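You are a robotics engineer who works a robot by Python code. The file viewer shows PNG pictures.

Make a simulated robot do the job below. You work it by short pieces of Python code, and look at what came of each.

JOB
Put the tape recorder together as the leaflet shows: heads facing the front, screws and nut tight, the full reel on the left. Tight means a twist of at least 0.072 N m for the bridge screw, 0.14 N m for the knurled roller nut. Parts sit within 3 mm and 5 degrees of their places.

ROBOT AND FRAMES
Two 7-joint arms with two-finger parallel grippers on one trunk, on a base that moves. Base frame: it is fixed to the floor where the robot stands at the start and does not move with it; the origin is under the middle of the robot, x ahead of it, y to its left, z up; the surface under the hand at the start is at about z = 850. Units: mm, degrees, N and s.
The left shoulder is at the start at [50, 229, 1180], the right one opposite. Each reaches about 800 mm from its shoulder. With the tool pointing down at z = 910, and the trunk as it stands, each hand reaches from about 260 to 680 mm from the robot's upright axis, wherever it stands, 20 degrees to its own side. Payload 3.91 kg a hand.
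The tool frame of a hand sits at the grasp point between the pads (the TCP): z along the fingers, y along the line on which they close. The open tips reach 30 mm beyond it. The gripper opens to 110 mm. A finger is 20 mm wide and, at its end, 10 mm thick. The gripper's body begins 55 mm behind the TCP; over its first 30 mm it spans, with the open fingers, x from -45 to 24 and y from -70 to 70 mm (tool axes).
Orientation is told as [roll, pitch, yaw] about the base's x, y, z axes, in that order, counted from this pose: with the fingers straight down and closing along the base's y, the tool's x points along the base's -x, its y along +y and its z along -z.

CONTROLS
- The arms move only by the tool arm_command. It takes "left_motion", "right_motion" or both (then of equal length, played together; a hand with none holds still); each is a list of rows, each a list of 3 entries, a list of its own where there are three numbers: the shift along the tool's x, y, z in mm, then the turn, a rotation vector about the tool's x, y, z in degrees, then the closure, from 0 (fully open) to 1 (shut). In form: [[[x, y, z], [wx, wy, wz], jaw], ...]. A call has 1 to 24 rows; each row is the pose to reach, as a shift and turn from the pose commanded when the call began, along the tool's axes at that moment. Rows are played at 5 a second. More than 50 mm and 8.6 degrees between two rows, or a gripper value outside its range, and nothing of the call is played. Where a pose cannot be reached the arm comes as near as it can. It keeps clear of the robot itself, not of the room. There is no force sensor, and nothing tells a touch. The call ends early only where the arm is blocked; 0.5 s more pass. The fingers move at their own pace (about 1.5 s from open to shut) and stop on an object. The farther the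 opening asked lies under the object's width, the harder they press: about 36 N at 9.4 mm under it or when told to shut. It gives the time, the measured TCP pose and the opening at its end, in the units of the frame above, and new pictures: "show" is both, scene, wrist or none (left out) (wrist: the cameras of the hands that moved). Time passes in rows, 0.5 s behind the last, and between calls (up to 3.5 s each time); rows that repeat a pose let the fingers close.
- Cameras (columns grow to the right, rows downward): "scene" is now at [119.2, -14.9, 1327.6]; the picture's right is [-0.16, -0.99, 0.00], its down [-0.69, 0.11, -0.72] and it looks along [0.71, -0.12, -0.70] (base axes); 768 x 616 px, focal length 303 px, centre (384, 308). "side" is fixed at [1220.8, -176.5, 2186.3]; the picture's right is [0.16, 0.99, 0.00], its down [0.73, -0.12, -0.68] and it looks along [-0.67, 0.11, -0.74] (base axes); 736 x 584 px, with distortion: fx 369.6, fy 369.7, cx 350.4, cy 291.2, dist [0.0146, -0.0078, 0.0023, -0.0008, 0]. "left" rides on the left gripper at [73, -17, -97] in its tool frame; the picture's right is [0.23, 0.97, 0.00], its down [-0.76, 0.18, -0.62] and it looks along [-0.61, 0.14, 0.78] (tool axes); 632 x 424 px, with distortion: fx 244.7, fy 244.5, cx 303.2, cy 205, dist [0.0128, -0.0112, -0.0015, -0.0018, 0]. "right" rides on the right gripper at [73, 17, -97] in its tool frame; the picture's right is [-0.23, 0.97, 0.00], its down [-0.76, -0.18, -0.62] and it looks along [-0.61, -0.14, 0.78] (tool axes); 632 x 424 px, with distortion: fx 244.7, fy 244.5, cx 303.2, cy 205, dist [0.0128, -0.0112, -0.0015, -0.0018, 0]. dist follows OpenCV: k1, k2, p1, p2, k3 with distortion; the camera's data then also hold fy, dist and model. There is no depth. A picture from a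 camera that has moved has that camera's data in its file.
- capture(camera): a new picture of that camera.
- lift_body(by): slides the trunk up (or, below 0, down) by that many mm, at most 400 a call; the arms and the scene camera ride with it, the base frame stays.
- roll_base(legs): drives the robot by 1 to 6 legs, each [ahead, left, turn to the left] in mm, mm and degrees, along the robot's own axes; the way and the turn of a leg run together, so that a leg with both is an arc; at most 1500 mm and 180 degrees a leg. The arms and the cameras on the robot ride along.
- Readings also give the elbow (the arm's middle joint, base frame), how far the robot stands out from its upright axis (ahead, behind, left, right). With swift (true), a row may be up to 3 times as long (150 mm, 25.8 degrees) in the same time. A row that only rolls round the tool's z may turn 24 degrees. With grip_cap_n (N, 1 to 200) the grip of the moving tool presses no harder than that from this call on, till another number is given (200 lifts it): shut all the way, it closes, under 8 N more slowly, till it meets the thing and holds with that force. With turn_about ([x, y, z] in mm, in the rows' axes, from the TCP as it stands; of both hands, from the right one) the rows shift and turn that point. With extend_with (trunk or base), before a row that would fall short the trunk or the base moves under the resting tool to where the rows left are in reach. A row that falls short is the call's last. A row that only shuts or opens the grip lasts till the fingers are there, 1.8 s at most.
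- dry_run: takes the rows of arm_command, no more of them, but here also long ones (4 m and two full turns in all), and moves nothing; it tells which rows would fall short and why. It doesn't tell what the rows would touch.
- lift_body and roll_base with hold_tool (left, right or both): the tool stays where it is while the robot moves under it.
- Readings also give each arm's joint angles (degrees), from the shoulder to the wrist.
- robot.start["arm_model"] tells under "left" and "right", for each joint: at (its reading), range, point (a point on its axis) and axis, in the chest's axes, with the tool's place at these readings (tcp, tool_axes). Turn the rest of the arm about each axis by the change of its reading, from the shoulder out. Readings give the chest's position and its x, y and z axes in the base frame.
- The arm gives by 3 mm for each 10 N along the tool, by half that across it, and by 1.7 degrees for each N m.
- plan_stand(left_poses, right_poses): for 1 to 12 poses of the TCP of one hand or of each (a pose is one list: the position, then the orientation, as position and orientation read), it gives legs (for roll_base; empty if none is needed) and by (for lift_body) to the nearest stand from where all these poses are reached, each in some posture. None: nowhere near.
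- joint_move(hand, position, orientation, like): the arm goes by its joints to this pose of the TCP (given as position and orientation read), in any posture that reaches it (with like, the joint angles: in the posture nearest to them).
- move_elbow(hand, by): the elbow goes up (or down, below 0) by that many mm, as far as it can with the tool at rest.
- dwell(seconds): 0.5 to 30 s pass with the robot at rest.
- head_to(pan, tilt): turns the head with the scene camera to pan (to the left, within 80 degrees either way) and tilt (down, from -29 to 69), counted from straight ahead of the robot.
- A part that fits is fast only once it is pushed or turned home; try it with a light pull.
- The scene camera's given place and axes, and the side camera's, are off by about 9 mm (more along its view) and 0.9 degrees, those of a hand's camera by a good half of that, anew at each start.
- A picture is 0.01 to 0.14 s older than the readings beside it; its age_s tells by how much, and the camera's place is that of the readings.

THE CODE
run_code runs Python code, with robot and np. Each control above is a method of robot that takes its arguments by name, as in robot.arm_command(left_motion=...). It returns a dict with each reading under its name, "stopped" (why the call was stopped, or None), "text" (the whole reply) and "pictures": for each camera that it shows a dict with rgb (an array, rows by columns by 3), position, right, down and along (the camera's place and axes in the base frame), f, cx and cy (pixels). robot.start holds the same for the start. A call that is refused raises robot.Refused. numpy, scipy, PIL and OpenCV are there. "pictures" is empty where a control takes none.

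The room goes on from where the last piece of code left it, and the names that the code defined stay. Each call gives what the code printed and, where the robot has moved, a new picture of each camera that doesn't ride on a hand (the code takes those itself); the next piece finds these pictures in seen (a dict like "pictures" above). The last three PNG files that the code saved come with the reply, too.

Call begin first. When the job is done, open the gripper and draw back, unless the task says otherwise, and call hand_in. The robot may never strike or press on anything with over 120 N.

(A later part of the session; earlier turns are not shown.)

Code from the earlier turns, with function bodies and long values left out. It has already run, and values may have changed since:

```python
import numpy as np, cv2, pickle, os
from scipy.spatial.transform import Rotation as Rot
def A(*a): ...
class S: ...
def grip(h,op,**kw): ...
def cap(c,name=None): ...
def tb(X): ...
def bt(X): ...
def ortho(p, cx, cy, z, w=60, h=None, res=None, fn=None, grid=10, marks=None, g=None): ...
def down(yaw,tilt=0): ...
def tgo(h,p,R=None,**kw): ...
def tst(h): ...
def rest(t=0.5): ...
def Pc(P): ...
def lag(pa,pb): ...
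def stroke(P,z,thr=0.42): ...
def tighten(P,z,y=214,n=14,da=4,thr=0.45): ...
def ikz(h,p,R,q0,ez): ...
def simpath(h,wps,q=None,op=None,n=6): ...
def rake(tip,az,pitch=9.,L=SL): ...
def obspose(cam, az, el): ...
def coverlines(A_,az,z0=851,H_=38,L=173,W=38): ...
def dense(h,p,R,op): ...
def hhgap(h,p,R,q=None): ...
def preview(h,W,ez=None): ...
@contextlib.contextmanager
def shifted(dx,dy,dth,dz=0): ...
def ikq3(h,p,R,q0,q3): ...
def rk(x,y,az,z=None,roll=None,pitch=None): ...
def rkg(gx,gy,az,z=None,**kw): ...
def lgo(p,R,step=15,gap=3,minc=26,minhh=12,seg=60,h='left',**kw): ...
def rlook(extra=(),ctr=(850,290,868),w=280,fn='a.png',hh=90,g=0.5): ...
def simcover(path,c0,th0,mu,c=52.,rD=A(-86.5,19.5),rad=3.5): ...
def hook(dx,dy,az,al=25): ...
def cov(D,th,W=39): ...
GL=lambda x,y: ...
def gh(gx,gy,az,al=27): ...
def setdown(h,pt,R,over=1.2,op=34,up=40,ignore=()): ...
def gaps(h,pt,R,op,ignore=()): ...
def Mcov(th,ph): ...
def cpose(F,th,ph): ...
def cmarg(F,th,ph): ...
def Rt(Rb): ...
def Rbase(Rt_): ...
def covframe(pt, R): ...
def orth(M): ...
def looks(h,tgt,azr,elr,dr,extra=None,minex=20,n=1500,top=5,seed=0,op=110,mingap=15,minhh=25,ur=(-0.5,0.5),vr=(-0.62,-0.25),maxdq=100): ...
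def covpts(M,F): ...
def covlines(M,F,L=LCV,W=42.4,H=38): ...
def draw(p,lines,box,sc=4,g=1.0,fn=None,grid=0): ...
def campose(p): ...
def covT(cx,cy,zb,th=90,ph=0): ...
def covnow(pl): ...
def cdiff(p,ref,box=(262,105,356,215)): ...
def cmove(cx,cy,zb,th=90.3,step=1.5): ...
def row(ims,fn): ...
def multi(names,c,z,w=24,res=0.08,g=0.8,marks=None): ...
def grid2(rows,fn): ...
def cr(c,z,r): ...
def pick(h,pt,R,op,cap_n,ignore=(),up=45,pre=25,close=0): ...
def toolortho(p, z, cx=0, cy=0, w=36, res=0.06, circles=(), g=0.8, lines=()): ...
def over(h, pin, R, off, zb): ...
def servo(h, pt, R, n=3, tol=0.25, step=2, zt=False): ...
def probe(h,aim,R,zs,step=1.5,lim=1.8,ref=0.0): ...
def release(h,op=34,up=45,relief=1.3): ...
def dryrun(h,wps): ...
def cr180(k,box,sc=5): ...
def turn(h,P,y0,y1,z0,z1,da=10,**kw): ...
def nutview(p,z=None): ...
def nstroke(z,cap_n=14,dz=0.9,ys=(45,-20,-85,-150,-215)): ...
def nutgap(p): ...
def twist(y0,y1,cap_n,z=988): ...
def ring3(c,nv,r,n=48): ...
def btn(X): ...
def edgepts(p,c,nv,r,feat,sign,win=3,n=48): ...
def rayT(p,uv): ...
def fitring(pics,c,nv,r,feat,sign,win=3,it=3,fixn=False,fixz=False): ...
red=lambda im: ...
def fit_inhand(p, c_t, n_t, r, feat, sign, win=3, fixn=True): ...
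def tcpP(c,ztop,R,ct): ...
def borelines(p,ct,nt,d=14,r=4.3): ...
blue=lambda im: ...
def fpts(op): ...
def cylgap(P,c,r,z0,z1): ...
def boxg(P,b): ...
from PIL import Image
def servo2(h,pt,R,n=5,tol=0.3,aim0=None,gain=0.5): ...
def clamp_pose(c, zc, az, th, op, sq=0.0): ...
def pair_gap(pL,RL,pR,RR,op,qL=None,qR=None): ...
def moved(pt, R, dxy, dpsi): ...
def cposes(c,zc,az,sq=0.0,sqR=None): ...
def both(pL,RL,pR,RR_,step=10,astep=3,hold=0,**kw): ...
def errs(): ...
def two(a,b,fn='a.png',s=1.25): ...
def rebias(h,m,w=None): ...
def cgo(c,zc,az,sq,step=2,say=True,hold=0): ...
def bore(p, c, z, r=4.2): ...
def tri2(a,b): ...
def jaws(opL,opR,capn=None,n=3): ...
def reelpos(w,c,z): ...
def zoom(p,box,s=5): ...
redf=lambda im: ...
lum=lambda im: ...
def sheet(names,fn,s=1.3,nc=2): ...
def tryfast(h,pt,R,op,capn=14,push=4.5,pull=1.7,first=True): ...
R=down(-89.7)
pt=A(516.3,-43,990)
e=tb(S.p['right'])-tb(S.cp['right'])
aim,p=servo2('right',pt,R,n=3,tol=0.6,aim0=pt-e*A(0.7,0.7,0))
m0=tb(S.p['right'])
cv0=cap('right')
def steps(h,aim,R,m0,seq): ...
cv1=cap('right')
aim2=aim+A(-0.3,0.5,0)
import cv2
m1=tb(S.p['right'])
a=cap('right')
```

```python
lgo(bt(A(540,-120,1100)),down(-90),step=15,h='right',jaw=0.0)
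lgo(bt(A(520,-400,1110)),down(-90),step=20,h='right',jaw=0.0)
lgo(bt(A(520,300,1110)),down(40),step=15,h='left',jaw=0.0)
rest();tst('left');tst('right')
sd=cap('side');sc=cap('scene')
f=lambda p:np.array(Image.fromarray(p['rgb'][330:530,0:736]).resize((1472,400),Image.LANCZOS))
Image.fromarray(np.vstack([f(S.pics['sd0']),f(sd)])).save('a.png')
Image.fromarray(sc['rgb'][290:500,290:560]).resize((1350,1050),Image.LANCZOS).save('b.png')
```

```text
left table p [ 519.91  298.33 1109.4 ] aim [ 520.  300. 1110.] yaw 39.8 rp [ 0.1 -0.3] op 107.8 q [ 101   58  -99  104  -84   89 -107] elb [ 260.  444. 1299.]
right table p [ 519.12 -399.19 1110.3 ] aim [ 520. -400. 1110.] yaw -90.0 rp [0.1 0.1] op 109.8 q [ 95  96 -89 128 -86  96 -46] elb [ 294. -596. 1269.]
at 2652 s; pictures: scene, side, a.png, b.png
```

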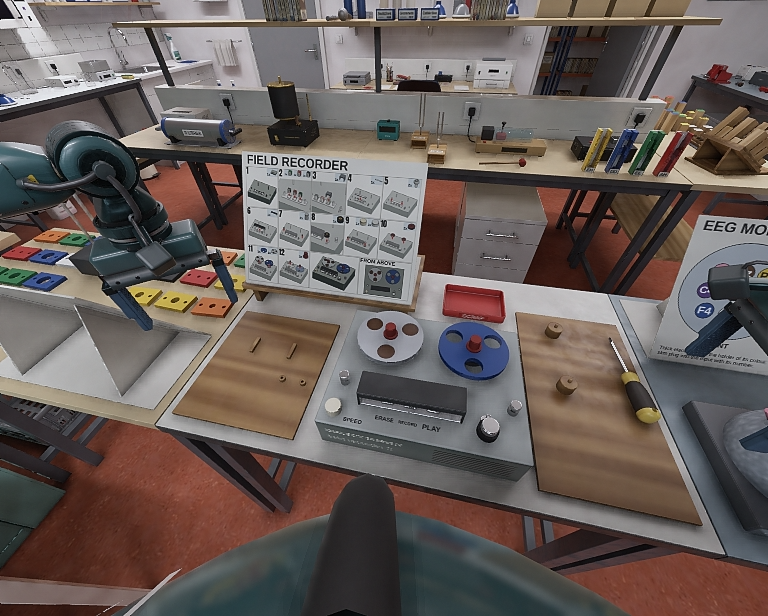

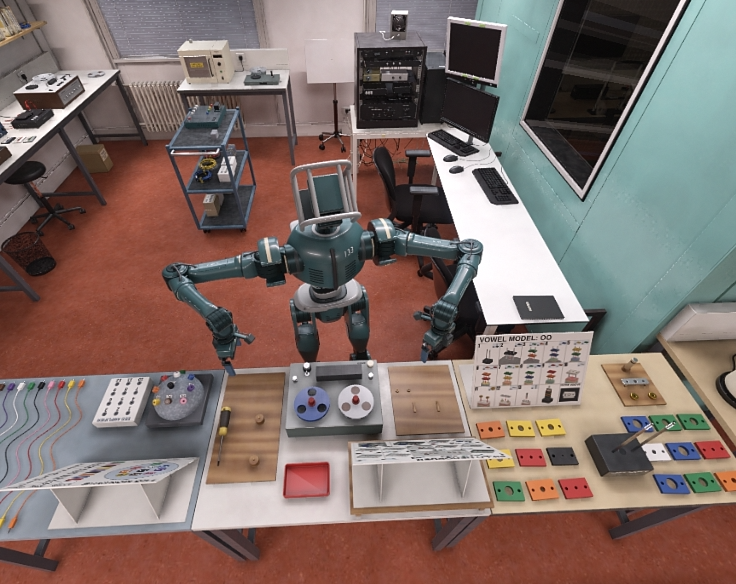

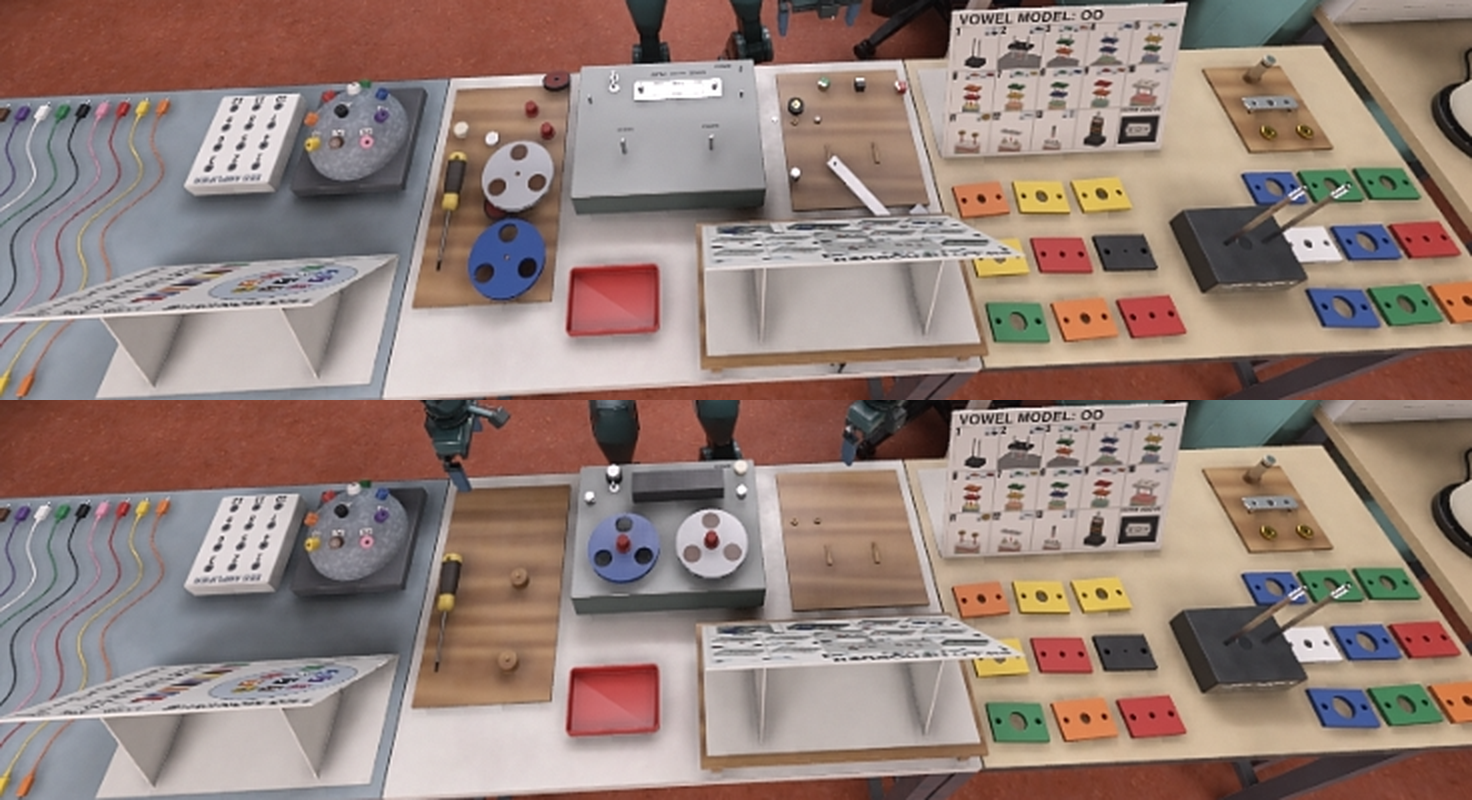

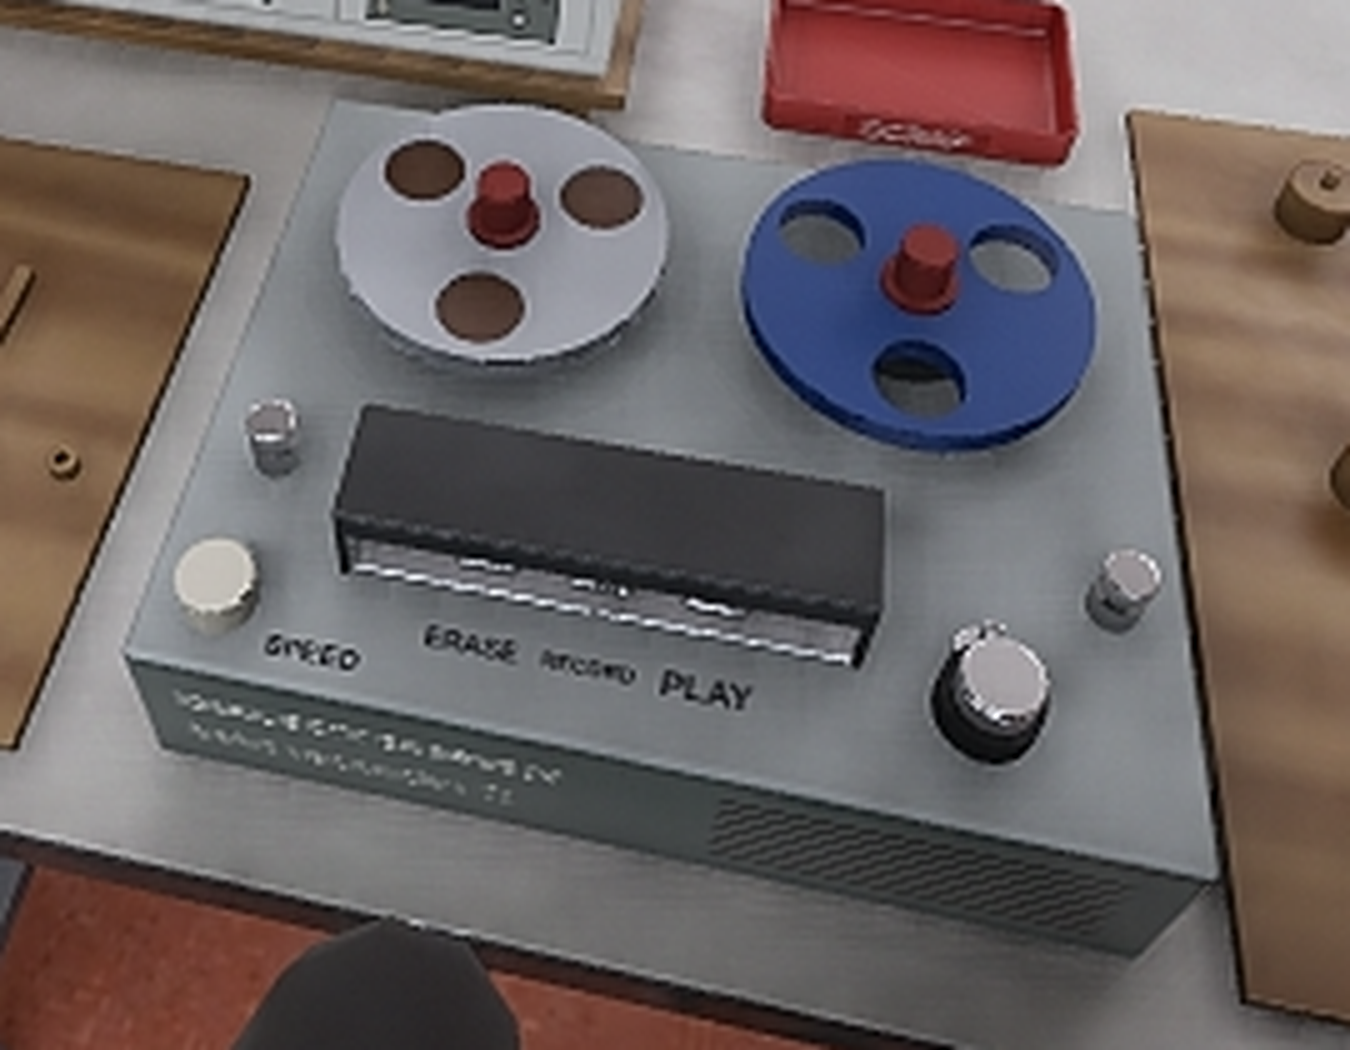

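Request:
hand_in()

```text
Handed in.
```

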